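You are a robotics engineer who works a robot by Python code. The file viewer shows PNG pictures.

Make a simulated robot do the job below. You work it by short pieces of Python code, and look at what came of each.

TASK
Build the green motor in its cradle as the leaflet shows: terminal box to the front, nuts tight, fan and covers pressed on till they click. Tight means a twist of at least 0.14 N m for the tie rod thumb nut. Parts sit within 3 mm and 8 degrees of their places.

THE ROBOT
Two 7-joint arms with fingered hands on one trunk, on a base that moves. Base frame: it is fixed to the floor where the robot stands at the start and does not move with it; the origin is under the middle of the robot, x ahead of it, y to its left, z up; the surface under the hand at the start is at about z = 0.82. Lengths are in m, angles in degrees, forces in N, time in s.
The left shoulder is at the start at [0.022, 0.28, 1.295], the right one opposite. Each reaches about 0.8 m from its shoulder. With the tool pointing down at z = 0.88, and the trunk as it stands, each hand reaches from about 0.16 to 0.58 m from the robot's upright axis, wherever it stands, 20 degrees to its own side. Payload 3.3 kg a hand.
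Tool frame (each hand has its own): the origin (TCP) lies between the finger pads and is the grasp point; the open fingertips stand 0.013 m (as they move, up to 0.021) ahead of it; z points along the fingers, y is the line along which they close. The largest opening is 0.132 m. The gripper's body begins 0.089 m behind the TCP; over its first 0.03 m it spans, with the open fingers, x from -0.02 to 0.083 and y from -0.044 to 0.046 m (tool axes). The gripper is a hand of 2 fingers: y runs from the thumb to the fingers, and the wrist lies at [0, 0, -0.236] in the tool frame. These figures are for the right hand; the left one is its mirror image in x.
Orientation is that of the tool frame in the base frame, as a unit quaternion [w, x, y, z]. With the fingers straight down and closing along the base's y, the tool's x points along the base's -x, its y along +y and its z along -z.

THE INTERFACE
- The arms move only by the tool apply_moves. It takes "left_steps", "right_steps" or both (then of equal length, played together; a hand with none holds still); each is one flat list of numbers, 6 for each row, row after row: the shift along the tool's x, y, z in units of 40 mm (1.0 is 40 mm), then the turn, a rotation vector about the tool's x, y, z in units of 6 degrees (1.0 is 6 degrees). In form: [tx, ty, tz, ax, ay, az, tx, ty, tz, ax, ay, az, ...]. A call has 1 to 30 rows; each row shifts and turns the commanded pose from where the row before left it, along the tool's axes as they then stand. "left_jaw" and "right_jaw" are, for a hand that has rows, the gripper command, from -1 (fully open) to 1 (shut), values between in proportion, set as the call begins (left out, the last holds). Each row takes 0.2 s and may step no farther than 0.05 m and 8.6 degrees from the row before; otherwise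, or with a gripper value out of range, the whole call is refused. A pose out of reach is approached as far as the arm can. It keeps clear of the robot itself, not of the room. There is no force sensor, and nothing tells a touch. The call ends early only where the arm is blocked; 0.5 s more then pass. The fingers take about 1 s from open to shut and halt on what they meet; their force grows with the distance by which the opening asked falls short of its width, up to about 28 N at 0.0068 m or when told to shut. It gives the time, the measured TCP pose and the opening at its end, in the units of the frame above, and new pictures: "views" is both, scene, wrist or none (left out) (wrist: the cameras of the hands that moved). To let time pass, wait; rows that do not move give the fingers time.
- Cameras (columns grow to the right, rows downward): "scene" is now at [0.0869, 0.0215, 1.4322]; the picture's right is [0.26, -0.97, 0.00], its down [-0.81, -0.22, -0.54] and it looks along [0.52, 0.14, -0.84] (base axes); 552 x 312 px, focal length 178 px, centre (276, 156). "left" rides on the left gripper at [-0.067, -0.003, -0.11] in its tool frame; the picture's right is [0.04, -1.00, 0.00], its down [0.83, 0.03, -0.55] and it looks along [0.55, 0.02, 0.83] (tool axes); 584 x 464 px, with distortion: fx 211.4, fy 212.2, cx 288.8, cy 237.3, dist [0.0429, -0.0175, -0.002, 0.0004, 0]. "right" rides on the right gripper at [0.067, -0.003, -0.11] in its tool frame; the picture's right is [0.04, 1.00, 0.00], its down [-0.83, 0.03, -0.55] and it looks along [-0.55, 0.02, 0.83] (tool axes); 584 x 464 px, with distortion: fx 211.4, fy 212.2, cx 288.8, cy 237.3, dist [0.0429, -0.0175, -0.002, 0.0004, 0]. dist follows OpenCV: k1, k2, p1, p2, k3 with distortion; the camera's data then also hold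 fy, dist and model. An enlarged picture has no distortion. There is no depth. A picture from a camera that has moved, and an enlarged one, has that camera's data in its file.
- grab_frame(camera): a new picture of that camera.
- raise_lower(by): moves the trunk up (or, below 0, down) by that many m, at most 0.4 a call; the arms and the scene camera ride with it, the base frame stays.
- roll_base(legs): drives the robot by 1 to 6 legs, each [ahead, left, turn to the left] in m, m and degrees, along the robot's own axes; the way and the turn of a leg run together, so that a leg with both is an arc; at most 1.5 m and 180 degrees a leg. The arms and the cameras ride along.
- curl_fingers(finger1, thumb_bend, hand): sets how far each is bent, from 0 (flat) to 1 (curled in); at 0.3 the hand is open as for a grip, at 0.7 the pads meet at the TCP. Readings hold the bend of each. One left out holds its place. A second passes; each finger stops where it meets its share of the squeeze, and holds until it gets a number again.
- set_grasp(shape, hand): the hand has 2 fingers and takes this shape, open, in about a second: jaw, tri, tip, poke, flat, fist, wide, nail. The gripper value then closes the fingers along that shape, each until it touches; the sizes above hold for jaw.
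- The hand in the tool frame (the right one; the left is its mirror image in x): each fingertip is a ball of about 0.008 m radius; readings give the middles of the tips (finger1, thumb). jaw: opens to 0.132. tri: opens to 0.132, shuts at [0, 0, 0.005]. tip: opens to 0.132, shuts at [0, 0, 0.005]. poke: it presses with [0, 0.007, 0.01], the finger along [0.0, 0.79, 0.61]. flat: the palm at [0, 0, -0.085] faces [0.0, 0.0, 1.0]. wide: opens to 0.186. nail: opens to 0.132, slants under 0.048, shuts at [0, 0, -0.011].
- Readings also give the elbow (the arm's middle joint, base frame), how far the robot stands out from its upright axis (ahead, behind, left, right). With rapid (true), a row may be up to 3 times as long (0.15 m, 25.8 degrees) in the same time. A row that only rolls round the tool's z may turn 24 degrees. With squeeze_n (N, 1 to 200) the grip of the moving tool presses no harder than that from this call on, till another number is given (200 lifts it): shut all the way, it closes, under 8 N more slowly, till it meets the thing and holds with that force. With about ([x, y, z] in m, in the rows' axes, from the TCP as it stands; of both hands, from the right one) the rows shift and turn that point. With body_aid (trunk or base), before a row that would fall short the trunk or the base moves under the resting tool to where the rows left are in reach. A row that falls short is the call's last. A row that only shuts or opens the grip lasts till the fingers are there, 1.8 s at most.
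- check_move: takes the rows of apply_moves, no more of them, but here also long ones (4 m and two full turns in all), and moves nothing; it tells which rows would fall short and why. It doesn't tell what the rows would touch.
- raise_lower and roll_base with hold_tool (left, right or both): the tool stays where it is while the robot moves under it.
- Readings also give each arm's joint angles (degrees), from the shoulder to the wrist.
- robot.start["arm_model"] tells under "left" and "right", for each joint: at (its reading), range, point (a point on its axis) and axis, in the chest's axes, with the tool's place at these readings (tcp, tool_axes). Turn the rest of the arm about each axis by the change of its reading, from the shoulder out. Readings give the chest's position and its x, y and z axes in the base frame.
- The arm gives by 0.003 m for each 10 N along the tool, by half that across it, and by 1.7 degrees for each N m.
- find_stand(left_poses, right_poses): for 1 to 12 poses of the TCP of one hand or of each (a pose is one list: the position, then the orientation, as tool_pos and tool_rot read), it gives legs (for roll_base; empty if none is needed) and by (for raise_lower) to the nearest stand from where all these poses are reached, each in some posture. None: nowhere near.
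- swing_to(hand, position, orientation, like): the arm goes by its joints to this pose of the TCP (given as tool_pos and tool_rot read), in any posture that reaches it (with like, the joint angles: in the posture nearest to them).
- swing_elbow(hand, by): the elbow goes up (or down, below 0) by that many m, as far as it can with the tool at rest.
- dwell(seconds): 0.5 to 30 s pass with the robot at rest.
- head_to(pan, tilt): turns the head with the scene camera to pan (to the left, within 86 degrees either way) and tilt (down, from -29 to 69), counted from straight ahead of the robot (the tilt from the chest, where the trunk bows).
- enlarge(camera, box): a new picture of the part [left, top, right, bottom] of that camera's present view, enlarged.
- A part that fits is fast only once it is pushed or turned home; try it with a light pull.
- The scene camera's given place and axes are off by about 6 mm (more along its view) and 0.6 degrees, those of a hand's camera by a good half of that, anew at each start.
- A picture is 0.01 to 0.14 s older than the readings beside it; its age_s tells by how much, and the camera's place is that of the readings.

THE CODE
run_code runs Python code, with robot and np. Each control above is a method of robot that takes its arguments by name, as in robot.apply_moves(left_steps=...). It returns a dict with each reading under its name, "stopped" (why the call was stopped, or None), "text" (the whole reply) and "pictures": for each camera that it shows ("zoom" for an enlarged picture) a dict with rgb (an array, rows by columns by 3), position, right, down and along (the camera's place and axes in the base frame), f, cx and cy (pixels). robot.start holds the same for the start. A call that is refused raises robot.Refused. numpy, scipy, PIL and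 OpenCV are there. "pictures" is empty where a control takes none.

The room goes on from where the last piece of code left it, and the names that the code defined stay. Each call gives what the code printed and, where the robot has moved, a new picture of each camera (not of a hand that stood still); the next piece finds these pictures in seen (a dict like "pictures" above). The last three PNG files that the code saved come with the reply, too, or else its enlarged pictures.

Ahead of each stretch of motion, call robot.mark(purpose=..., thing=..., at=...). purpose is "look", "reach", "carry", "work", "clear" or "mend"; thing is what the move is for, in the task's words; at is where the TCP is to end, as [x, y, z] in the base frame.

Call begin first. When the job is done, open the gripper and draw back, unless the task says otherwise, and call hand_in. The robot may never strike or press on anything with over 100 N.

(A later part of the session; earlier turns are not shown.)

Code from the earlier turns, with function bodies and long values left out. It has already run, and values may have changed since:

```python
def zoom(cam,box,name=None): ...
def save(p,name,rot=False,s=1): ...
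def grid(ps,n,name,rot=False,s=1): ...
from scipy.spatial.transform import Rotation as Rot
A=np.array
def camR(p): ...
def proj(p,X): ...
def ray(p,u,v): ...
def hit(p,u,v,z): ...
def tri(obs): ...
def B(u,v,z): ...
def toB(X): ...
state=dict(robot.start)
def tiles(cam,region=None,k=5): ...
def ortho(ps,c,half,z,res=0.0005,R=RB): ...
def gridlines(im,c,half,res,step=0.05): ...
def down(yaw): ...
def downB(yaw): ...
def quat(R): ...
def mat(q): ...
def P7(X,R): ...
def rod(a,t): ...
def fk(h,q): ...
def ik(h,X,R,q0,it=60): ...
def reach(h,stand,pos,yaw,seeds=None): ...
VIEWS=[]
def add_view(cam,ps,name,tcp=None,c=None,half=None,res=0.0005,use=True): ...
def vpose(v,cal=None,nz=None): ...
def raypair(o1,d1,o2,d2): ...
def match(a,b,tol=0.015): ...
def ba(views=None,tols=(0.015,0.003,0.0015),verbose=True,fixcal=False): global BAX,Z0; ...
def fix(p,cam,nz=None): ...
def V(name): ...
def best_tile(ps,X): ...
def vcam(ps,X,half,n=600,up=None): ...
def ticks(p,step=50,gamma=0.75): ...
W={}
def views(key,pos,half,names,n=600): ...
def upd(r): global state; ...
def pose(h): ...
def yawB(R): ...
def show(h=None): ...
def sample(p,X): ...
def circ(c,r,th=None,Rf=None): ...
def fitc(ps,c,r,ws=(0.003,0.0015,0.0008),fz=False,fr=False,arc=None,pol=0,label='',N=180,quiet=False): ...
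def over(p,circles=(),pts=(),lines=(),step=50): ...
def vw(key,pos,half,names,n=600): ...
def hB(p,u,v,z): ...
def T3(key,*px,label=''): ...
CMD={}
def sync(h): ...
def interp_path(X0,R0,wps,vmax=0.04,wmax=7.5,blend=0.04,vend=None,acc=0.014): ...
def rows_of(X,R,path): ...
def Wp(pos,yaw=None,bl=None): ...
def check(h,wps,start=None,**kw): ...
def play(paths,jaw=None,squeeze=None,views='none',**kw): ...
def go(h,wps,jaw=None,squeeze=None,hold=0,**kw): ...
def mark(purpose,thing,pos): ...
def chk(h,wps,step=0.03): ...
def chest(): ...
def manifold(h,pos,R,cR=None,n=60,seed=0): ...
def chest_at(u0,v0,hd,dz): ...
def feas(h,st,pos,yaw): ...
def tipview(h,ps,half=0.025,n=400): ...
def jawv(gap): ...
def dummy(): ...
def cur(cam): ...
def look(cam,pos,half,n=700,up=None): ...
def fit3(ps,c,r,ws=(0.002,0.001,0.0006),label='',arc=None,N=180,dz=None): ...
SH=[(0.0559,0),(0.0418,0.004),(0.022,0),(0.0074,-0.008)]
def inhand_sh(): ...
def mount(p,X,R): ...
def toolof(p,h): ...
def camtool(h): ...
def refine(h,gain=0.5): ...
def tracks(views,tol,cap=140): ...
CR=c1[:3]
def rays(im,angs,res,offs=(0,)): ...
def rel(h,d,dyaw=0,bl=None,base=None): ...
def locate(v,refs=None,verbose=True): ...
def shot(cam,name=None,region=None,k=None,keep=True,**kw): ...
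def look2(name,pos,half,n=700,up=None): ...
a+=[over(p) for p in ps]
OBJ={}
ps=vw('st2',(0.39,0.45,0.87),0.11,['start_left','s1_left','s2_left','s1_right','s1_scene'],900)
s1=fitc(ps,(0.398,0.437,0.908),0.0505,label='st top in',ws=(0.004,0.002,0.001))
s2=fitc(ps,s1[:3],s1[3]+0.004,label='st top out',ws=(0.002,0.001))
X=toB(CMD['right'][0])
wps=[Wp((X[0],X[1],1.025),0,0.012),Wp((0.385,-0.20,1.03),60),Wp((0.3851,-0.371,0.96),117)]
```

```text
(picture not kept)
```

```python
def feas(h,st,pos,yaw,margin=False):
    c,Rc=chest_at(*st); X=Rc.T@(B(*pos)-c); R=Rc.T@downB(yaw); best=None
    for s in ([120,-10,-120,70,-50,40,100],[110,10,-140,40,-40,80,60],[120,20,-120,110,-50,20,0],[100,30,-110,110,-50,0,-60]):
        q,e=ik(h,X,R,s,it=30)
        if q[2]<-40 and q[1]<88 and (best is None or e<best[1]-2e-4): best=(q,e)
        if best and best[1]<3e-4: break
    return best if best else (np.zeros(7),0.999)
items=[('cap','right',(0.385,-0.371,0.865),117),('capH','right',(0.385,-0.371,0.95),117),('mid','right',(0.40,-0.25,0.99),117),('cup','right',(0.426,-0.045,0.99),117),('blk','right',(0.335,-0.35,0.835),0),('blkH','right',(0.33,-0.25,0.96),0),('box','right',(0.311,0.019,0.96),0),
('rot','right',(0.503,-0.172,1.05),0),('rotC','right',(0.388,0.019,1.14),0),('top','right',(0.50,-0.32,0.83),0),('topH','right',(0.48,-0.25,1.05),0),
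('felt','left',(0.504,0.316,0.84),120),('feltH','left',(0.48,0.25,1.0),120),('brg','left',(0.4325,0.259,0.83),120),('cr','left',(0.388,0.02,0.88),180),('crH','left',(0.388,0.02,1.08),180),('st','left',(0.396,0.439,0.89),0),('stH','left',(0.39,0.3,1.05),60),('red','left',(0.312,0.312,0.83),120),('redP','left',(0.426,-0.045,0.99),120),('w','left',(0.353,-0.041,1.0),180)]
for st in [(0.11,0,9,-0.15),(0.11,0,9,-0.05),(0.11,0,9,0.02),(0.11,0,0,-0.05),(0.06,0,0,-0.05)]:
    print(st,' '.join('%s:%.0f'%(n,feas(h,st,p,y)[1]*1e3) for n,h,p,y in items))
```

```text
(0.11, 0, 9, -0.15) cap:6 capH:19 mid:1 cup:0 blk:38 blkH:63 box:0 rot:0 rotC:0 top:0 topH:0 felt:0 feltH:0 brg:0 cr:0 crH:0 st:0 stH:0 red:0 redP:25 w:6
(0.11, 0, 9, -0.05) cap:0 capH:3 mid:11 cup:0 blk:0 blkH:57 box:0 rot:0 rotC:0 top:0 topH:0 felt:0 feltH:0 brg:0 cr:0 crH:0 st:0 stH:0 red:0 redP:26 w:18
(0.11, 0, 9, 0.02) cap:0 capH:0 mid:0 cup:0 blk:0 blkH:35 box:0 rot:0 rotC:0 top:0 topH:0 felt:0 feltH:0 brg:0 cr:0 crH:0 st:0 stH:0 red:0 redP:28 w:21
(0.11, 0, 0, -0.05) cap:0 capH:0 mid:0 cup:0 blk:0 blkH:25 box:0 rot:0 rotC:0 top:0 topH:0 felt:0 feltH:0 brg:0 cr:0 crH:0 st:0 stH:0 red:0 redP:0 w:0
(0.06, 0, 0, -0.05) cap:0 capH:0 mid:0 cup:0 blk:0 blkH:0 box:0 rot:0 rotC:0 top:0 topH:0 felt:0 feltH:0 brg:0 cr:0 crH:0 st:0 stH:0 red:0 redP:5 w:0
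at 31 s; pictures: none, as the robot has not moved
```

```python
for st in [(0.07,0,0,0.0),(0.07,-0.02,0,0.0),(0.08,-0.02,-3,0.0)]:
    print(st,' '.join('%s:%.0f'%(n,feas(h,st,p,y)[1]*1e3) for n,h,p,y in items))
def stand():
    x,y,hd=state['robot x, y, heading']; g=toB([x,y,0]); return g[0],g[1],hd-14.9
def leg_to(u,v,hd):
    u0,v0,h0=stand(); dth=np.radians(hd-h0); d=Rot.from_euler('z',-(np.radians(h0)+dth/2)).apply([u-u0,v-v0,0])/np.sinc(dth/2/np.pi)
    return [float(d[0]),float(d[1]),float(hd-h0)]
print(stand(),leg_to(0.07,-0.02,0))
r=upd(robot.raise_lower(by=0.15)); sync('left'); sync('right'); show()
dummy()
```

```text
(0.07, 0, 0, 0.0) cap:0 capH:0 mid:0 cup:0 blk:0 blkH:0 box:0 rot:0 rotC:0 top:0 topH:0 felt:0 feltH:0 brg:0 cr:0 crH:0 st:0 stH:0 red:0 redP:3 w:0
(0.07, -0.02, 0, 0.0) cap:0 capH:0 mid:0 cup:0 blk:0 blkH:0 box:0 rot:0 rotC:0 top:0 topH:0 felt:0 feltH:0 brg:0 cr:0 crH:0 st:0 stH:0 red:0 redP:0 w:0
(0.08, -0.02, -3, 0.0) cap:0 capH:0 mid:0 cup:0 blk:0 blkH:0 box:7 rot:0 rotC:1 top:0 topH:0 felt:0 feltH:0 brg:0 cr:0 crH:0 st:0 stH:0 red:0 redP:0 w:0
(np.float64(0.1090806190061186), np.float64(0.001605788666668249), 9.200000000000001) [-0.04073123941548792, -0.01842175400925252, -9.200000000000001]
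left B [0.3836 0.3782 1.1234] yaw 9.34 lean [-0.13 -0.22] gap 0.1317 q [ -25.  146.   28.  122.  -51.   34. -109.] tips [ 0.0002  0.0743  0.0047  0.0007 -0.0755  0.0051] t 33.1
right B [0.3888 0.0197 1.0203] yaw 0.03 lean [-0.01 -0.11] gap 0.1275 q [101.  -5. -93. 105. -84.   9. 120.] tips [ 0.0002  0.0716  0.0039 -0.0001 -0.0725  0.0053] t 33.1
at 33 s; pictures: scene, right, left, z.png
```

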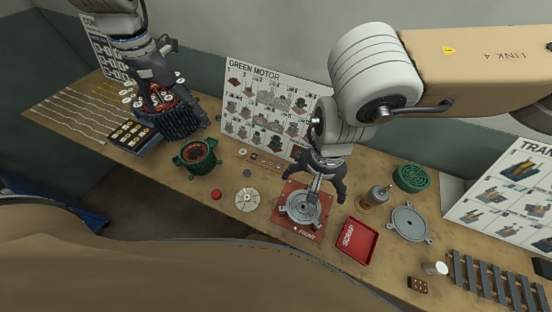

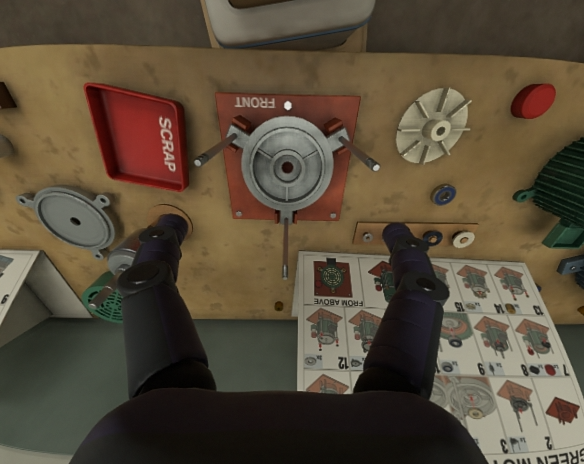

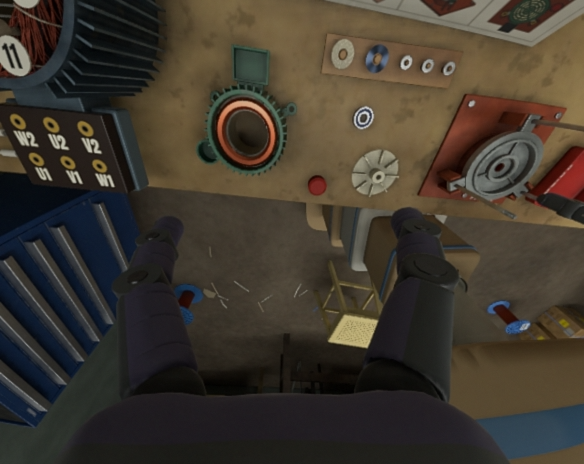

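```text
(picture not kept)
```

```python
nr=shot('right','c2_right'); nl=shot('left','c2_left',region=[0,0,584,260],k=4)
p=look2(nr,(CR[0],CR[1],0.90),0.105,900); q=look2(nl,(CR[0],CR[1],0.92),0.11,900); W['rod']=[p,q]
x=fit3([p,q],(CR[0],CR[1],0.8695),SH,ws=(0.003,0.002,0.001,0.0006)); SHC=x[:3]
grid([over(p),over(q)],2,'a.png')
mark('reach','felt washer',(0.5038,0.3159,0.88))
r=upd(robot.roll_base(legs=[leg_to(0.07,-0.02,0.3)])); sync('left'); sync('right'); show(); print(stand())
```

```text
locate c2_right feat 1398 pts 247 nz(B mm) [-0.17 -0.24 -1.1 ] [ 0.05 -0.   -0.08] sd [0.12 0.09 0.09 0.01 0.02 0.01]
locate c2_left feat 379 pts 81 nz(B mm) [ 0.35 -0.39 -0.78] [-0.05  0.05  0.01] sd [0.25 0.19 0.18 0.03 0.04 0.01]
 c [0.3883 0.0201 0.8695] lean deg (u,v) [-0.1   0.06] med 0.06 inl 0.96 n 1186
left B [0.3983 0.3105 1.1243] yaw 0.50 lean [0. 0.] gap 0.1317 q [ -25.  146.   28.  122.  -51.   34. -109.] tips [ 0.0002  0.0743  0.0047  0.0007 -0.0755  0.0051] t 34.7
right B [ 0.3488 -0.0459  1.0227] yaw -8.83 lean [-0.02 -0.11] gap 0.1275 q [101.  -5. -93. 105. -84.   9. 120.] tips [ 0.0002  0.0716  0.0039 -0.0001 -0.0725  0.0053] t 34.7
(np.float64(0.06838749762730491), np.float64(-0.01871390307432863), 0.6999999999999993)
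at 35 s; pictures: scene, right, left, a.png
```

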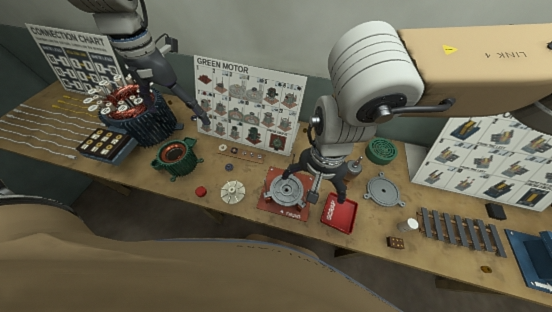

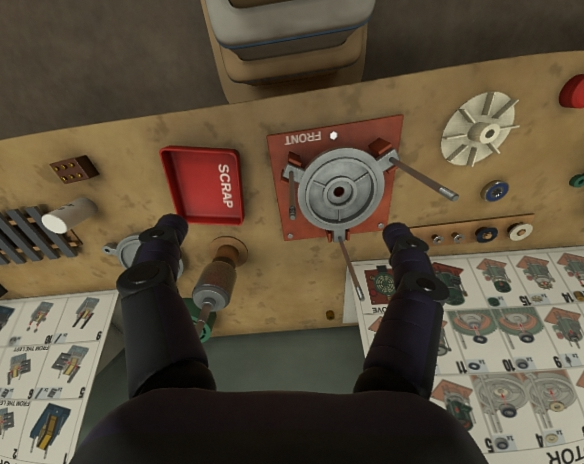

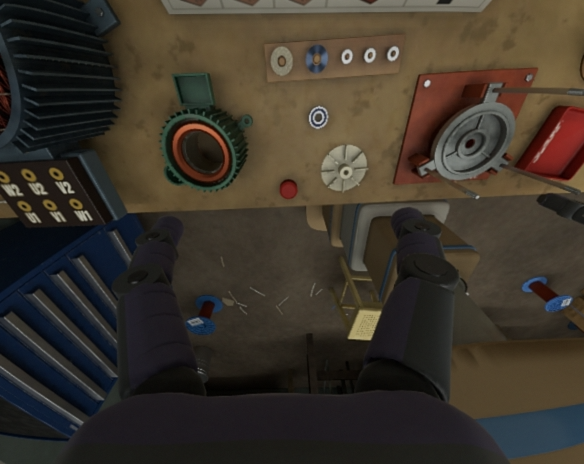

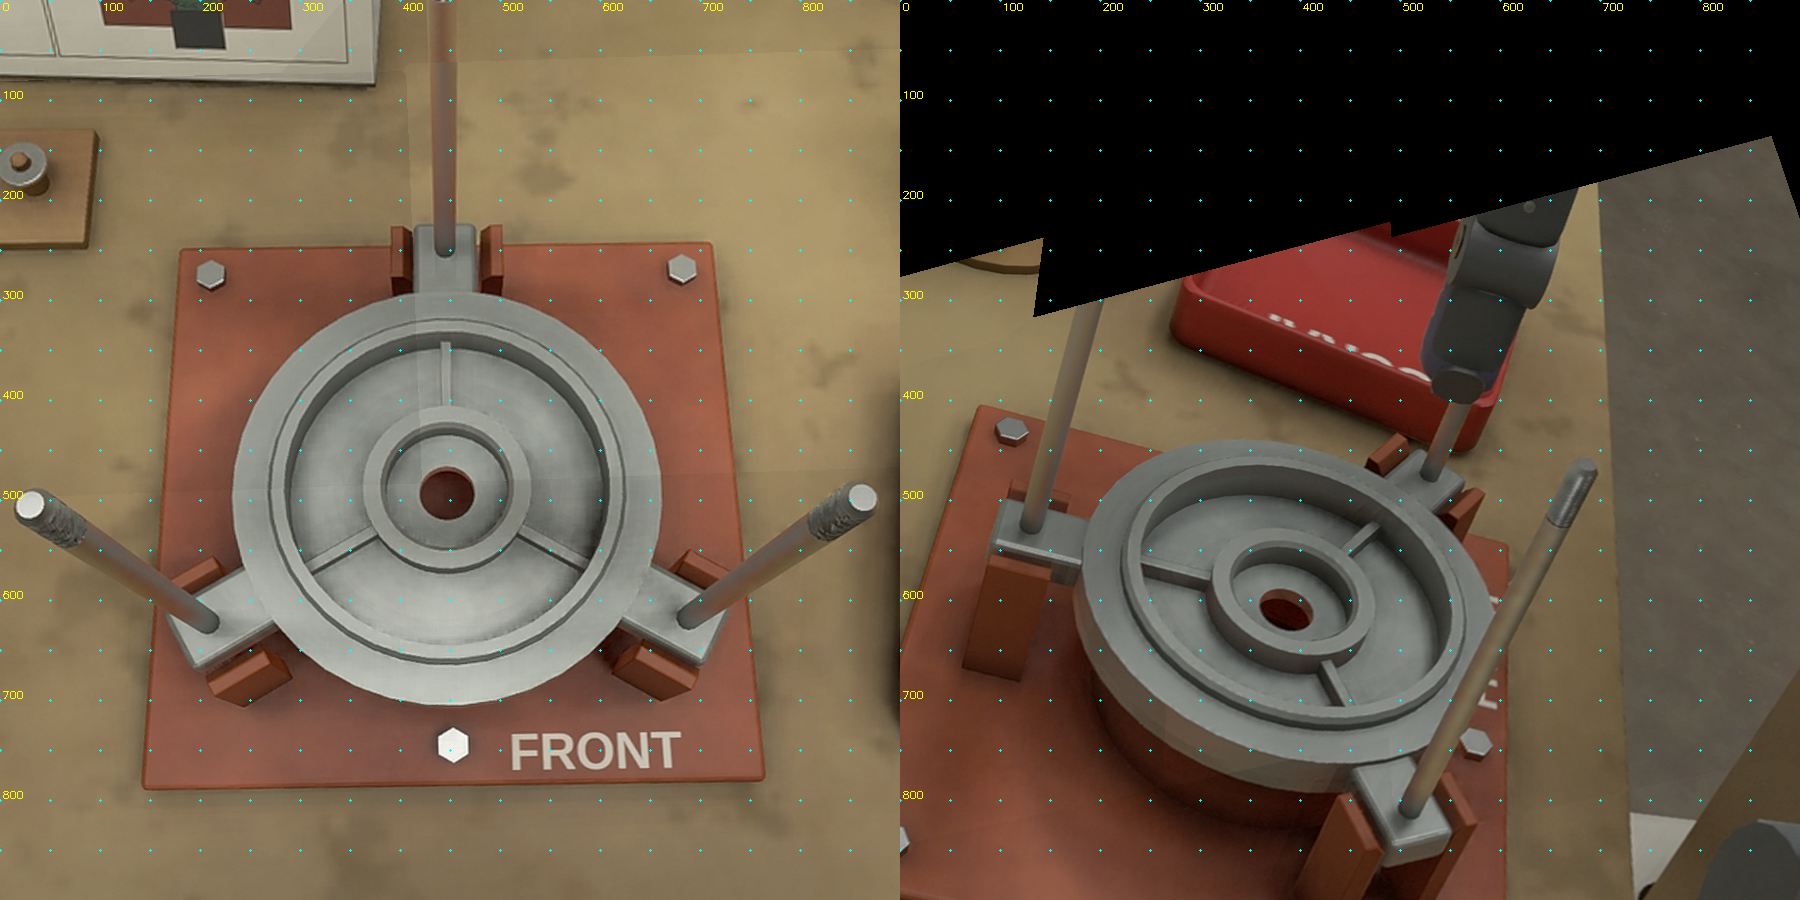

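```python
nr=shot('right','c3_right')
p=look2(nr,(CR[0],CR[1],0.97),0.105,900); W['rod'].append(p)
c,Rc=chest(); q0=A(state['left_joint angles'])
for pos,yaw in [((0.46,0.316,1.05),120),((0.42,0.30,1.08),120),((0.48,0.316,0.95),120)]:
    for seed in ([120,15,-140,90,-40,30,0],[110,20,-110,100,-70,20,20]):
        q1,e=ik('left',Rc.T@(B(*pos)-c),Rc.T@downB(yaw),seed); print(pos,np.round(q1),round(e,4))
        print(np.round(A([np.r_[toB(c+Rc@fk('left',q0+(q1-q0)*s)[0]),toB(Rc@fk('left',q0+(q1-q0)*s)[1][:,2])] for s in np.linspace(0,1,7)]),2))
r=chk('right',[Wp((0.37,-0.2,1.025),50),Wp((0.3851,-0.371,0.95),117),Wp((0.3851,-0.371,0.865),117)])
save(over(p),'a.png')
```

```text
locate c3_right feat 1329 pts 358 nz(B mm) [-1.09 -0.94 -0.52] [-0.04 -0.02  0.04] sd [0.11 0.08 0.09 0.01 0.02 0.01]
(0.46, 0.316, 1.05) [ 132.   34. -145.  105.  -54.   25.    2.] 0.0
[[ 0.4   0.31  1.13  0.   -0.   -1.  ]
 [ 0.39  0.41  1.14  0.2  -0.17 -0.97]
 [ 0.38  0.42  1.09  0.3  -0.42 -0.86]
 [ 0.39  0.33  1.04  0.23 -0.66 -0.72]
 [ 0.4   0.23  1.02  0.02 -0.71 -0.7 ]
 [ 0.41  0.21  1.01 -0.12 -0.48 -0.87]
 [ 0.46  0.32  1.05  0.    0.   -1.  ]]
(0.46, 0.316, 1.05) [ 118.   43. -120.  102.  -76.   18.   -5.] 0.0
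[[ 0.4   0.31  1.13  0.   -0.   -1.  ]
 [ 0.39  0.42  1.15  0.19 -0.1  -0.98]
 [ 0.37  0.45  1.11  0.28 -0.29 -0.91]
 [ 0.39  0.39  1.05  0.25 -0.49 -0.83]
 [ 0.41  0.31  1.02  0.09 -0.58 -0.81]
 [ 0.42  0.27  1.01 -0.05 -0.41 -0.91]
 [ 0.46  0.32  1.05  0.    0.   -1.  ]]
(0.42, 0.3, 1.08) [ 141.   35. -145.  117.  -54.   26.   10.] 0.0
[[ 0.4   0.31  1.13  0.   -0.   -1.  ]
 [ 0.38  0.41  1.15  0.2  -0.17 -0.97]
 [ 0.37  0.4   1.1   0.29 -0.45 -0.85]
 [ 0.39  0.3   1.07  0.21 -0.68 -0.7 ]
 [ 0.39  0.2   1.06 -0.01 -0.72 -0.69]
 [ 0.38  0.19  1.05 -0.13 -0.47 -0.87]
 [ 0.42  0.3   1.08  0.    0.   -1.  ]]
(0.42, 0.3, 1.08) [ 123.   46. -115.  114.  -80.   20.    5.] 0.0
[[ 0.4   0.31  1.13  0.   -0.   -1.  ]
 [ 0.38  0.41  1.15  0.18 -0.09 -0.98]
 [ 0.36  0.43  1.11  0.26 -0.29 -0.92]
 [ 0.37  0.37  1.07  0.23 -0.5  -0.84]
 [ 0.39  0.29  1.05  0.08 -0.58 -0.81]
 [ 0.39  0.25  1.05 -0.05 -0.41 -0.91]
 [ 0.42  0.3   1.08  0.    0.   -1.  ]]
(0.48, 0.316, 0.95) [ 114.   31. -145.   95.  -47.   16.   -0.] 0.0
[[ 0.4   0.31  1.13  0.   -0.   -1.  ]
 [ 0.4   0.42  1.13  0.2  -0.16 -0.97]
 [ 0.38  0.43  1.07  0.3  -0.39 -0.87]
 [ 0.4   0.35  0.99  0.24 -0.6  -0.76]
 [ 0.41  0.25  0.95  0.05 -0.67 -0.74]
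 [ 0.42  0.22  0.92 -0.1  -0.47 -0.88]
 [ 0.48  0.32  0.95  0.    0.   -1.  ]]
(0.48, 0.316, 0.95) [ 104.   39. -124.   92.  -64.   10.   -8.] 0.0
[[ 0.4   0.31  1.13  0.   -0.   -1.  ]
 [ 0.4   0.43  1.14  0.2  -0.11 -0.97]
 [ 0.38  0.46  1.08  0.29 -0.27 -0.92]
 [ 0.39  0.41  1.    0.26 -0.46 -0.85]
 [ 0.41  0.32  0.95  0.1  -0.55 -0.83]
 [ 0.43  0.27  0.93 -0.04 -0.4  -0.91]
 [ 0.48  0.32  0.95  0.    0.   -1.  ]]
24 rows: every row is in reach
at 35 s; pictures: scene, a.png
```

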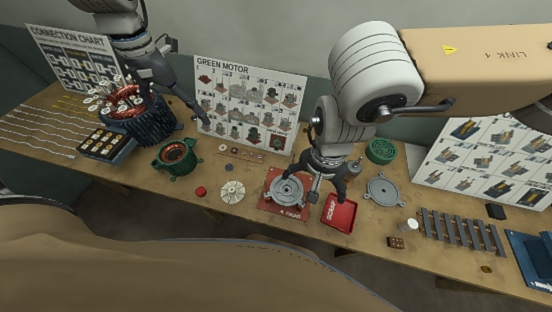

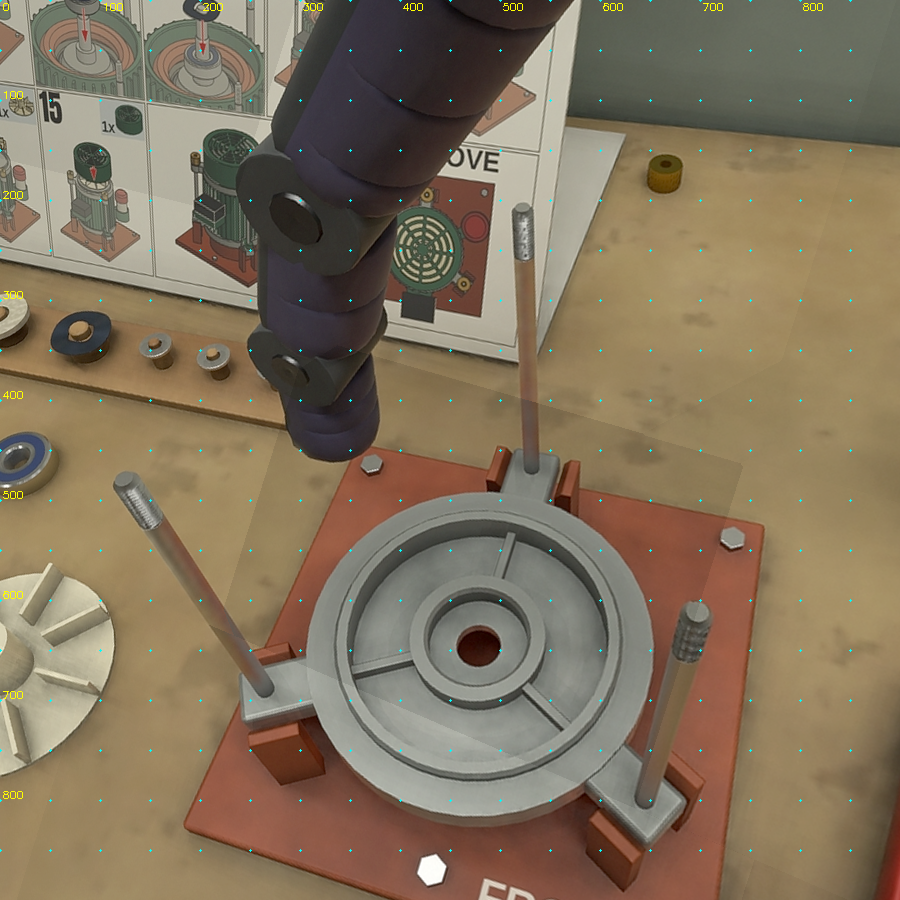

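```python
ROD={}
ROD['L']=T3('rod',(30,502),(685,465),(125,479),label='L'); ROD['R']=T3('rod',(863,496),None,(695,608),label='R')
ROD['B']=hB(W['rod'][2],522,208,(ROD['L'][2]+ROD['R'][2])/2); print(ROD['B'])
for k,v in ROD.items(): d=v-SHC; print(k,np.hypot(d[0],d[1]),np.degrees(np.arctan2(d[1],d[0])))
mark('clear','lower end shield with tie rods',(0.3851,-0.371,0.95))
r=go('right',[Wp((0.37,-0.2,1.025),50),Wp((0.3851,-0.371,0.95),117)],jaw=jawv(0.05))
mark('reach','felt washer',(0.47,0.316,1.02))
r=upd(robot.swing_to(hand='left',position=[float(a) for a in B(0.47,0.316,1.02)],orientation=[float(a) for a in quat(downB(120))],like=[115,42,-121,100,-73,16,-5]))
CMD['left']=(B(0.47,0.316,1.02),downB(120)); show('left')
r=upd(robot.set_grasp(shape='nail',hand='left')); show('left')
dummy()
```

```text
L [0.3531 0.0804 0.9852] [0.2  0.12 0.13]
R [ 0.3538 -0.0403  0.9872] [0.02 0.02]
[0.4571 0.0206 0.9862]
L 0.06985389319090271 120.27156994071629
R 0.06957058562748522 -119.7460338905259
B 0.06884063952363446 0.3975631801757138
right err mm [ 0.69  1.99 -0.6 ] deg [-0.  -0.   0.3]
right B [ 0.3858 -0.369   0.9494] yaw 117.30 lean [0. 0.] gap 0.0492 q [ 109.   54. -127.  121.  -66.   -1.  -53.] tips [ 0.0001  0.0332  0.0057  0.0002 -0.0345  0.0046] t 39.7
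left B [0.4697 0.3159 1.0204] yaw 119.82 lean [-0.16 -0.02] gap 0.1317 q [ 113.   42. -119.   99.  -74.   14.   -6.] tips [ 0.0002  0.0743  0.0047  0.0007 -0.0755  0.0051] t 44.6
left B [0.4689 0.3167 1.0191] yaw 119.82 lean [-0.23 -0.11] gap 0.1317 q [ 113.   42. -119.   99.  -74.   14.   -6.] tips [ 0.0002  0.0743  0.0047  0.0007 -0.0755  0.0051] t 45.5
at 46 s; pictures: scene, right, left, z.png
```

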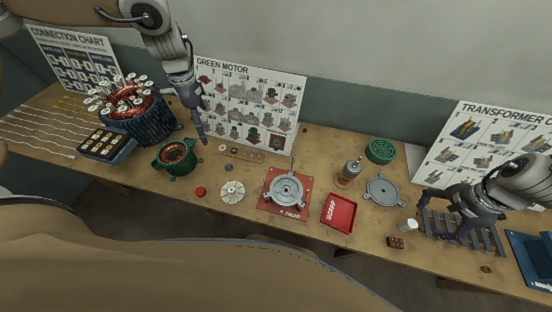

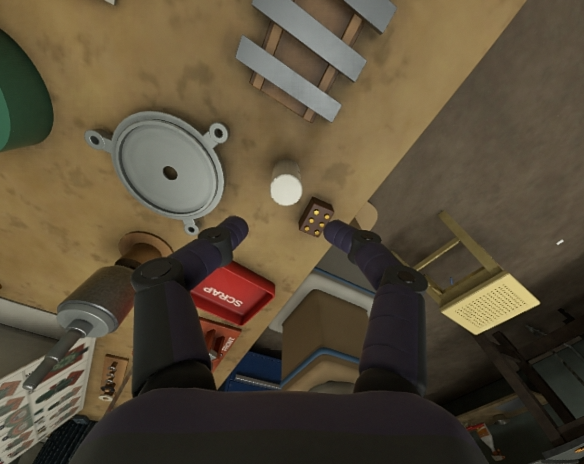

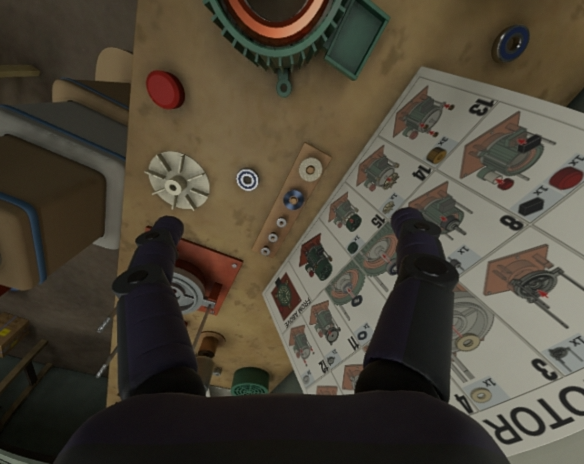

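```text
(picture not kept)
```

```python
shot('left','f0_left',region=[100,0,584,420],k=3.3); shot('right','p0_right',region=[0,0,480,420],k=3.3); shot('scene','f0_scene',region=[120,70,520,270],k=6)
ba(tols=(0.003,0.0012))
def remeasure(key,names,r=None,half=0.04,**kw):
    o=OBJ[key]; ps=vw(key,o[:3],half,names); OBJ[key]=fitc(ps,o[:3],o[3] if r is None else r,label=key,**kw); return ps
remeasure('felt',['start_left','s1_left','s2_left','f0_left','s1_right'],ws=(0.002,0.001,0.0005))
F=OBJ['felt']
mark('reach','felt washer',(F[0],F[1],0.84))
r=go('left',[Wp((F[0],F[1],0.90),120),Wp((F[0],F[1],0.862),120)],jaw=jawv(0.042),vmax=0.03,acc=0.01,vend=0.005)
n=shot('left','f1_left'); ns=shot('scene','f1_scene')
X=toB(pose('left')[0])
grid([over(look2(n,X,0.045)),over(look2(ns,X,0.045))],2,'a.png'); print(r['text'])
```

```text
locate f0_left feat 615 pts 121 nz(B mm) [ 0.25  1.42 -1.1 ] [-0.01 -0.04  0.03] sd [0.19 0.15 0.12 0.03 0.04 0.01]
locate p0_right feat 120 pts 58 nz(B mm) [-1.46  0.38  0.54] [0.09 0.14 0.02] sd [0.35 0.27 0.22 0.05 0.05 0.03]
locate f0_scene feat 2744 pts 471 nz(B mm) [0.09 0.26 0.17] [-0.02  0.    0.  ] sd [0.15 0.11 0.11 0.01 0.01 0.  ]
tracks 677 plane 215 med res mm 0.10693129518153456 Z0 0.8181 +- 0.0023
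scene [ 3.48 -1.29 -1.26 -0.15  0.08 -0.94] +- [0.62 1.38 1.98 0.07 0.07 0.07]
left [ 2.23 -1.06 -0.19  0.04 -0.12 -0.14] +- [0.37 1.32 1.95 0.07 0.06 0.07]
right [ 1.74 -3.99 -5.27  0.27 -0.02  0.09] +- [0.39 1.32 1.94 0.05 0.05 0.06]
   start_scene 140 [ 0.23 -0.01 -0.22 -0.01 -0.01  0.01]
   start_right 177 [ 0.5   0.27 -0.57  0.03 -0.01  0.  ]
   start_left 174 [ 0.11  0.03  0.26  0.02 -0.04 -0.04]
   s1_scene 160 [-0.08 -0.    0.11 -0.01  0.    0.  ]
   s1_right 192 [ 0.45  0.18  0.52  0.04 -0.03  0.01]
   s1_left 251 [-0.05 -0.11 -0.21  0.01 -0.02 -0.01]
   s2_right 166 [-0.3   0.03  0.18 -0.08  0.03 -0.04]
   s2_left 158 [-0.15  0.37  0.85 -0.    0.05  0.02]
   h1_right 100 [ 0.34 -0.46  0.31 -0.01  0.04 -0.04]
   h2_right 35 [ 0.35  0.26  0.37  0.04 -0.02  0.01]
   h2_scene 224 [ 0.01 -0.06  0.06 -0.01  0.01  0.01]
   c1_right 186 [ 0.03 -0.09  0.16 -0.04  0.    0.1 ]
   r1 212 [-1.01  0.64 -0.86  0.06  0.12 -0.04]
   s2 149 [-0.09 -0.08  0.13 -0.01  0.   -0.  ]
   c2_right 219 [ 0.19 -0.01 -0.77  0.03  0.   -0.07]
   c2_left 146 [ 0.03 -0.38 -0.38 -0.03  0.03  0.02]
   c3_right 232 [-0.19 -0.72 -0.09 -0.06  0.01  0.04]
   f0_left 145 [-0.04  0.1  -0.53  0.03  0.01  0.03]
   p0_right 117 [-0.3  -0.01  0.76  0.09  0.02  0.03]
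   f0_scene 167 [-0.01  0.05 -0.07 -0.   -0.01  0.01]
felt c [0.504  0.3155 0.838 ] dia 0.0312 med 0.02 inl 1.00 n 900
left err mm [-1.42 -0.4  -0.2 ] deg [ 0.05  0.25 -0.18]
left B [0.5026 0.3151 0.8618] yaw 119.82 lean [-0.25  0.05] gap 0.0452 q [  89.   32. -123.   75.  -57.    7.  -16.] tips [-0.0002  0.0269 -0.0114 -0.0008 -0.0313 -0.0093] t 47.6
locate f1_left feat 202 pts 35 nz(B mm) [ 0.2  -0.92  0.75] [ 0.05  0.01 -0.11] sd [0.2  0.17 0.16 0.06 0.08 0.03]
locate f1_scene feat 2207 pts 373 nz(B mm) [-0.26  0.24 -0.17] [-0.02 -0.02  0.01] sd [0.04 0.04 0.04 0.   0.   0.  ]
t: 47.6
left_tool_pos: [0.4047, 0.4337, 0.8618]
left_tool_rot: [0.001, 0.923, -0.385, -0.002]
left_finger_gap: 0.0452
left_shape: nail
left_bend: [0.63, 0.41]
left_fingertips: [[-0.0002, 0.0269, -0.0114], [-0.0008, -0.0313, -0.0093]]
left_joint angles: [89.2, 32.1, -122.8, 74.8, -57.3, 7.3, -15.6]
left_elbow: [0.2332, 0.4715, 1.2729]
right_tool_pos: [0.4677, -0.2575, 0.9495]
right_tool_rot: [0.0, 0.914, -0.406, -0.001]
right_finger_gap: 0.0492
right_shape: jaw
right_bend: [0.55, 0.55]
right_fingertips: [[0.0001, 0.0332, 0.0057], [0.0002, -0.0345, 0.0046]]
right_joint angles: [109.2, 53.7, -126.8, 121.3, -66.1, -1.5, -53.1]
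right_elbow: [0.4071, -0.434, 1.3389]
left joints allow a turn about the tool's z of: [170.0, -200.0]
trunk travel left (down, up): [-0.575, 0.186]
robot x, y, heading: [0.071, -0.0004, 15.6]
stands out: [0.509, 0.289, 0.491, 0.574]
chest position: [0.0781, -0.0016, 1.2931]
chest axes: [[0.9643, 0.2645, -0.0111], [-0.2645, 0.9644, 0.0003], [0.0108, 0.0026, 0.9999]]
head pan, tilt: [14.9, 57.0]
at 48 s; pictures: scene, left, a.png
```

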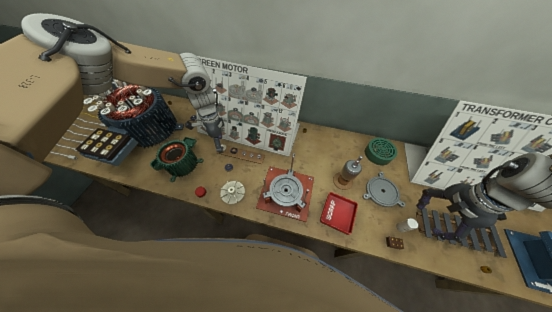

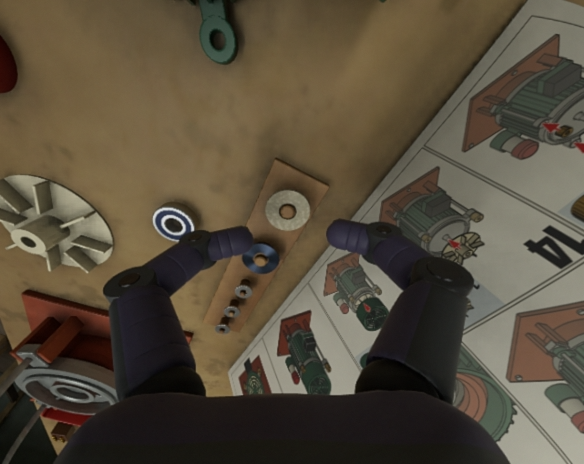

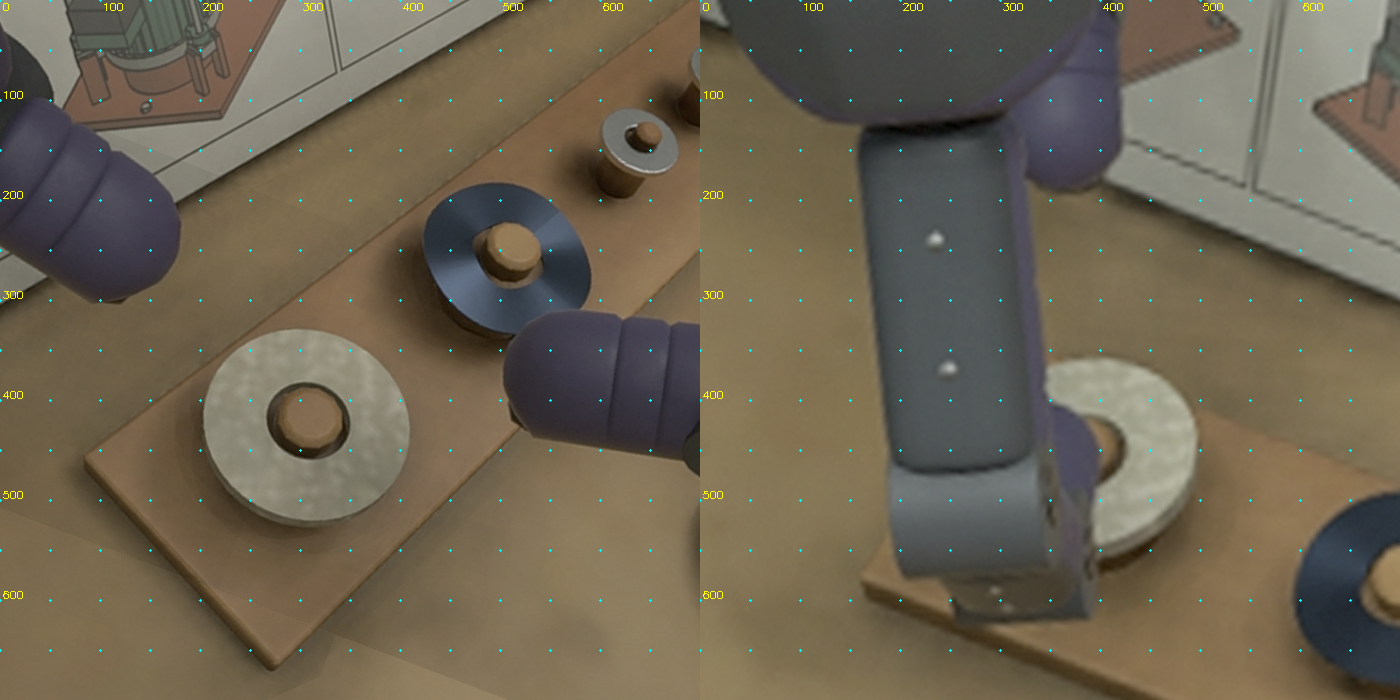

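```python
X,R=pose('left'); tips=[toB(X+R@A(t)) for t in state['left_fingertips']]
pr_=fix(cur('right'),'right'); uv=proj(pr_,X)[0]; print(uv,tips)
z=zoom('right',[int(uv[0])-25,int(uv[1])-20,int(uv[0])+25,int(uv[1])+20])
v=[w for w in VIEWS if w['name']=='p0_right'][0]
pz=vcam([fix(z,'right',v['nz'])],X,0.05,700)
a=[over(pz,pts=tips+[toB(X)])]
for t in tips: a.append(over(look2('f1_left',t,0.018),pts=[t]))
grid(a,3,'a.png',s=0.85)
```

```text
[ 99.0611 411.4239] [array([0.4792, 0.3018, 0.8733]), array([0.5294, 0.3313, 0.871 ])]
at 48 s; pictures: a.png
```

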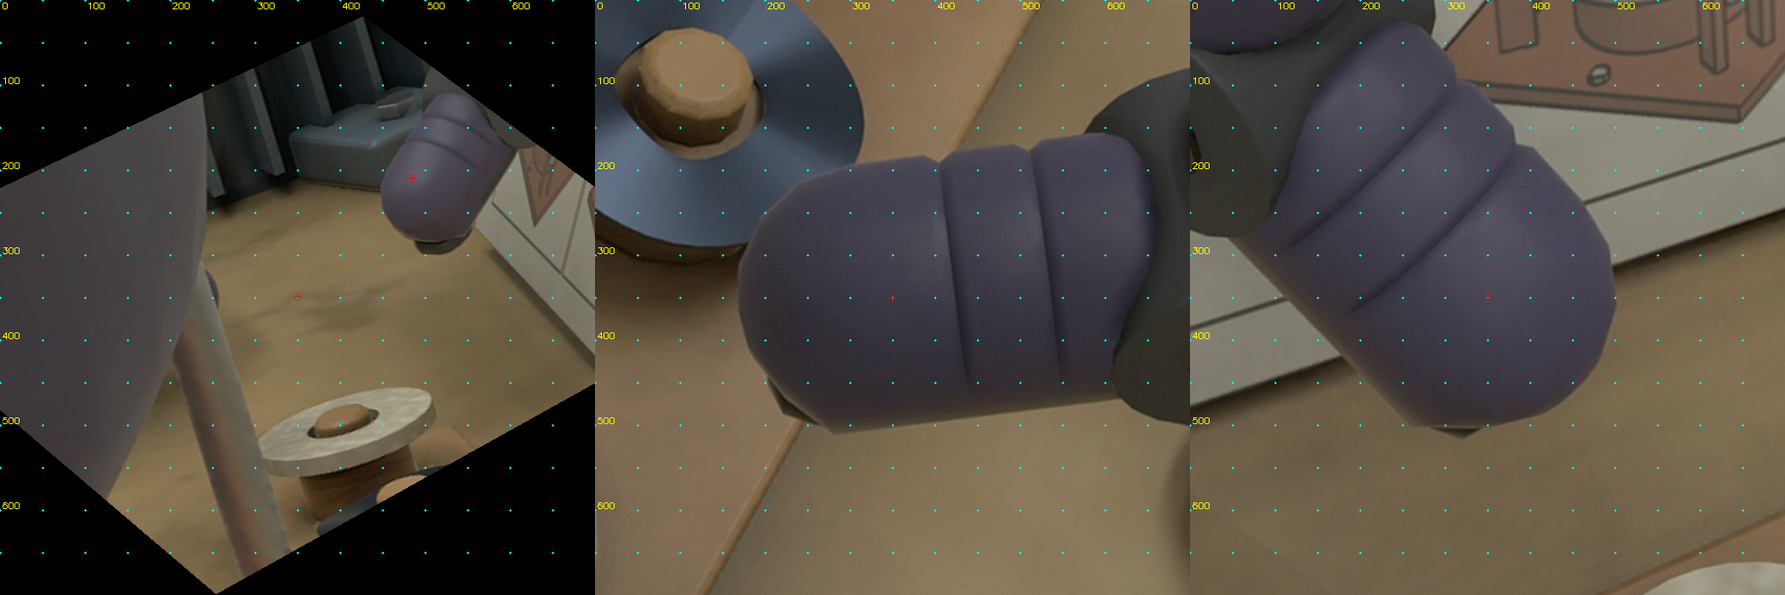

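```python
Xc,Rc_=camtool('left'); vv=[w for w in VIEWS if w['name']=='f1_left'][0]; Xt=B(*Xc)+vv['nz'][:3]; Rt=Rot.from_rotvec(vv['nz'][3:]).as_matrix()@Rc_
def TP(x,y,z): return toB(Xt+Rt@A([x,y,z]))
z=zoom('right',[int(uv[0])-18,int(uv[1])-16,int(uv[0])+18,int(uv[1])+12])
C=TP(0,-0.028,-0.006)
ps=[vcam([fix(z,'right',v['nz'])],B(*C),0.018,700,up=A([0,0,1.])),look2('f1_left',C,0.018,up=A([0,0,1.])),look2('f1_scene',C,0.018,up=A([0,0,1.]))]
lines=[[TP(0,y,-0.02),TP(0,y,0.005)] for y in (-0.02,-0.025,-0.03,-0.035)]+[[TP(0,-0.02,zz),TP(0,-0.035,zz)] for zz in (-0.01,-0.005,0,0.005)]
grid([over(p,lines=lines) for p in ps],3,'a.png',s=0.85); W['nail']=ps
```

```text
at 48 s; pictures: a.png
```

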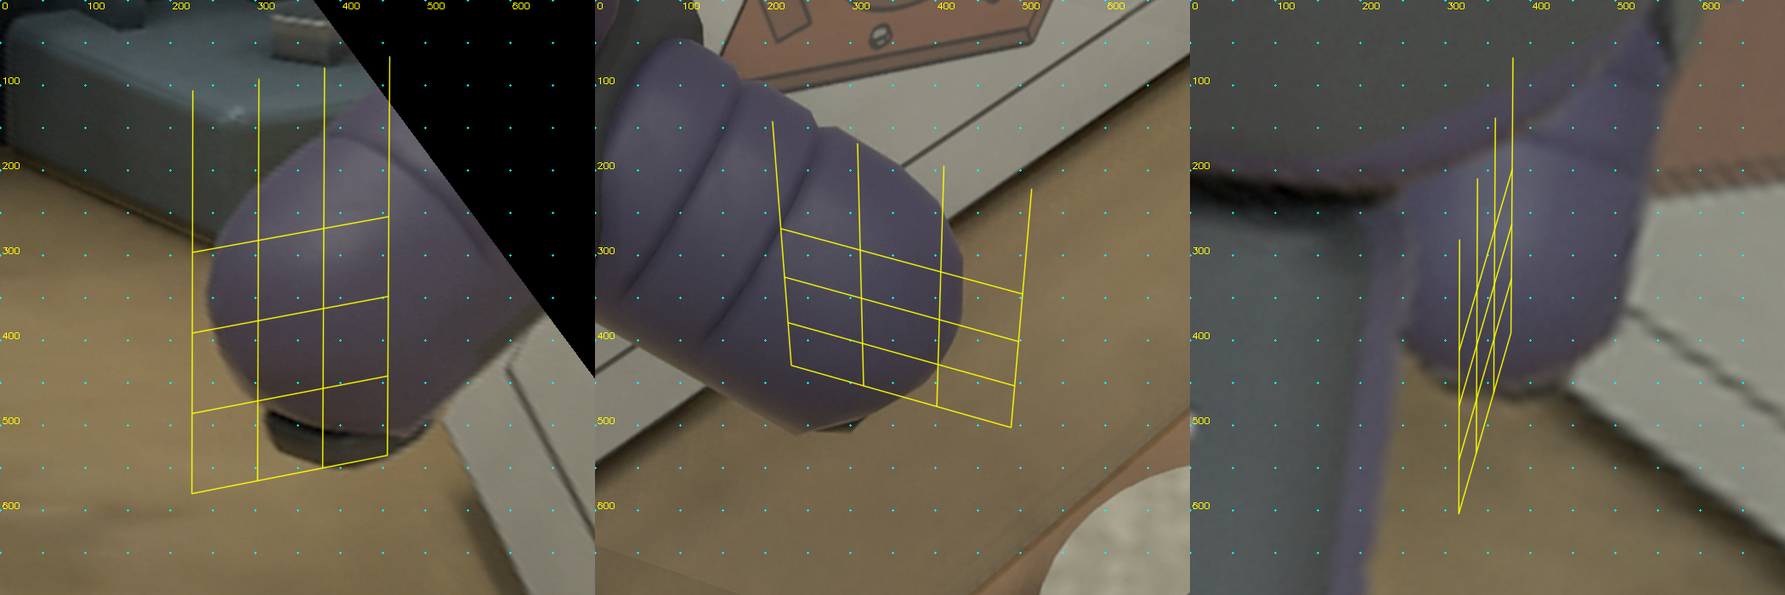

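```python
def truetool(name):
    v=[w for w in VIEWS if w['name']==name][0]; X,R=toolof(v['ps'][0],v['cam'])
    Rn=Rot.from_rotvec(v['nz'][3:]).as_matrix(); o=v['pos']
    return toB(o+v['nz'][:3]+Rn@(X-o)),Rn@R
Xt_,Rt=truetool('f1_left'); print(Xt_,yawB(Rt),toB(CMD['left'][0]))
pf=look2('f1_left',F[:3],0.03); f2=fitc([pf],F[:3],F[3],fz=True,label='felt',ws=(0.002,0.001,0.0005))
d=np.r_[f2[:2],0.8385]-Xt_+toB(Rt@A([0,0.0008,0])); print(d)
r=go('left',[rel('left',(d[0],d[1],d[2]*0.4),0,0.004),rel('left',d)],vmax=0.008,acc=0.004,vend=0.003)
r=go('left',[],jaw=1,squeeze=5,hold=3)
X=toB(pose('left')[0])
z=zoom('right',[int(uv[0])-25,int(uv[1])-25,int(uv[0])+25,int(uv[1])+15])
grid([over(look('left',X,0.035)),over(vcam([fix(z,'right',v['nz'])],B(*X),0.035,700,up=A([0,0,1.])))],2,'a.png')
```

```text
[0.5036 0.3141 0.8622] 119.75904841321909 [0.504  0.3155 0.862 ]
felt c [0.5041 0.3154 0.838 ] dia 0.0312 med 0.01 inl 1.00 n 180
[-0.0002  0.0009 -0.0237]
left err mm [-0.35 -0.81  0.28] deg [-0.11  0.23 -0.18]
left B [0.5035 0.3156 0.8386] yaw 119.82 lean [-0.23 -0.11] gap 0.0405 q [  87.   30. -126.   71.  -53.    8.  -16.] tips [ 0.0003  0.0292 -0.011   0.     -0.0283 -0.0118] t 49.1
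left err mm [-0.55  0.38 -0.12] deg [-0.11  0.23 -0.18]
left B [0.5033 0.3167 0.8382] yaw 119.82 lean [-0.23 -0.11] gap 0.0009 q [  87.   30. -126.   71.  -53.    8.  -16.] tips [-0.0001  0.0057 -0.0125 -0.0001 -0.0077 -0.0121] t 51.8
at 52 s; pictures: scene, left, a.png
```

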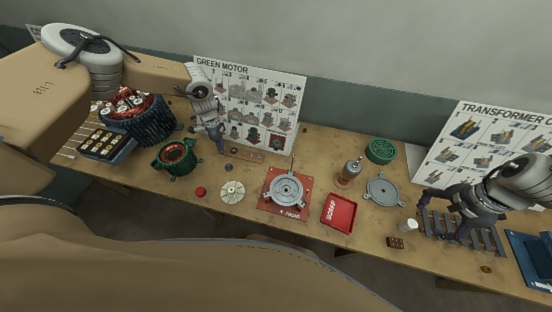

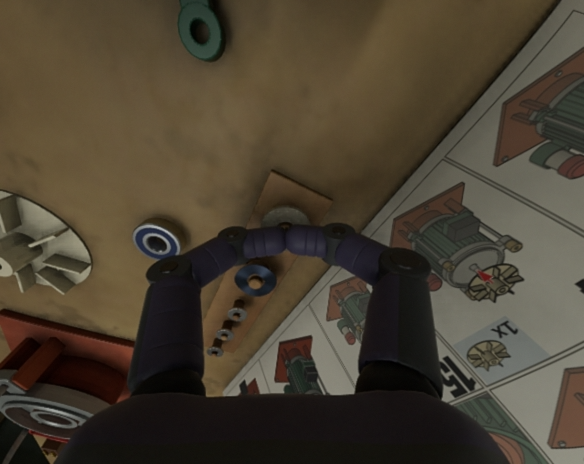

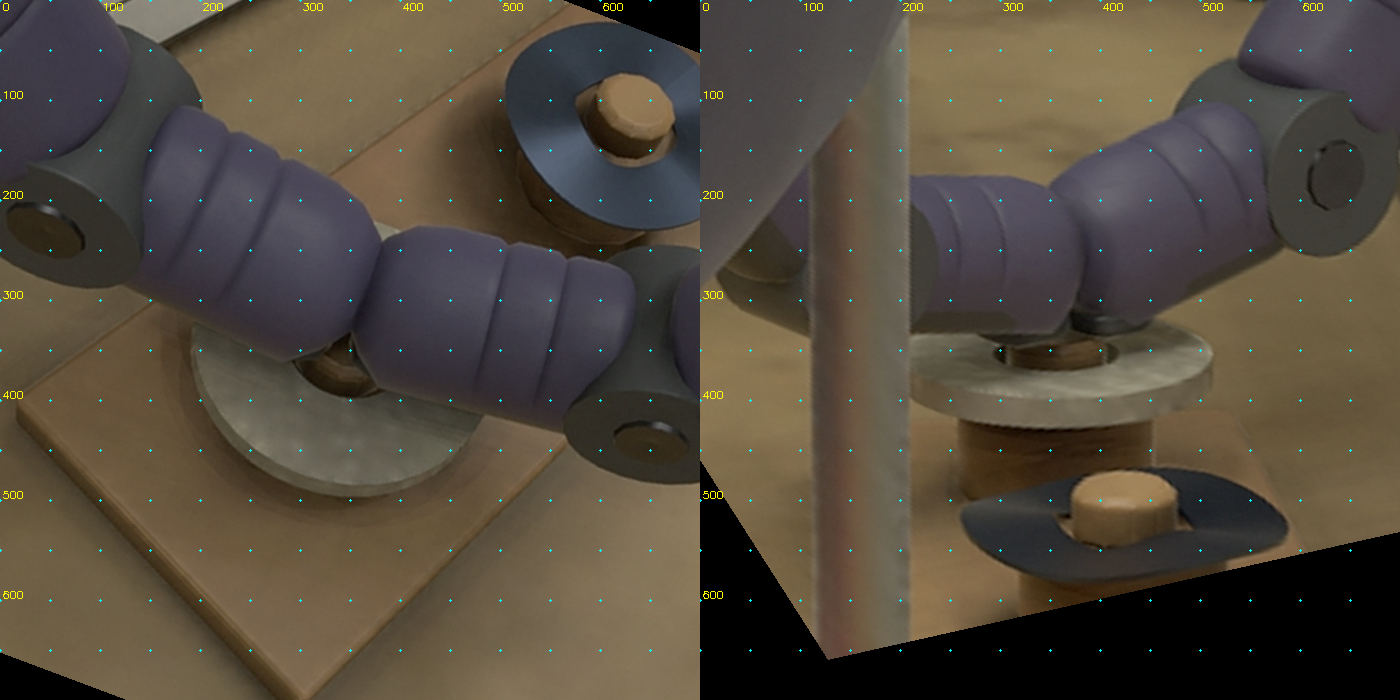

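```python
mark('mend','felt washer',(F[0],F[1],0.8343))
r=go('left',[],jaw=jawv(0.04),hold=1)
r=go('left',[rel('left',(0,0,-0.0042))],vmax=0.003)
X=toB(pose('left')[0])
def side(X,half=0.035):
    u_=proj(fix(cur('right'),'right'),B(*X))[0]; z=zoom('right',[int(u_[0])-25,int(u_[1])-22,int(u_[0])+25,int(u_[1])+18])
    return vcam([fix(z,'right',v['nz'])],B(*X),half,700,up=A([0,0,1.]))
a=[over(side(X))]
r=go('left',[],jaw=1,squeeze=5,hold=1)
a+=[over(side(X)),over(look('left',X,0.035))]
grid(a,3,'a.png',s=0.85)
```

```text
left err mm [-0.46  0.35 -0.02] deg [-0.11  0.23 -0.18]
left B [0.5034 0.3167 0.8383] yaw 119.82 lean [-0.23 -0.11] gap 0.0389 q [  87.   30. -126.   71.  -53.    8.  -16.] tips [-0.0002  0.0281 -0.0098 -0.0001 -0.0277 -0.0109] t 53.1
left err mm [-1.58  1.17 -0.02] deg [-0.11  0.23 -0.18]
left B [0.5022 0.3175 0.8341] yaw 119.82 lean [-0.23 -0.11] gap 0.039 q [  86.   30. -126.   71.  -53.    8.  -16.] tips [-0.0002  0.0281 -0.0098 -0.0001 -0.0277 -0.0109] t 53.7
left err mm [-1.02 -1.36  2.18] deg [-0.11  0.23 -0.18]
left B [0.5028 0.315  0.8363] yaw 119.82 lean [-0.23 -0.11] gap 0.0234 q [  86.   30. -126.   71.  -53.    8.  -16.] tips [ 0.0003  0.0195 -0.0117  0.0005 -0.0232 -0.0112] t 55.4
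at 55 s; pictures: scene, left, a.png
```

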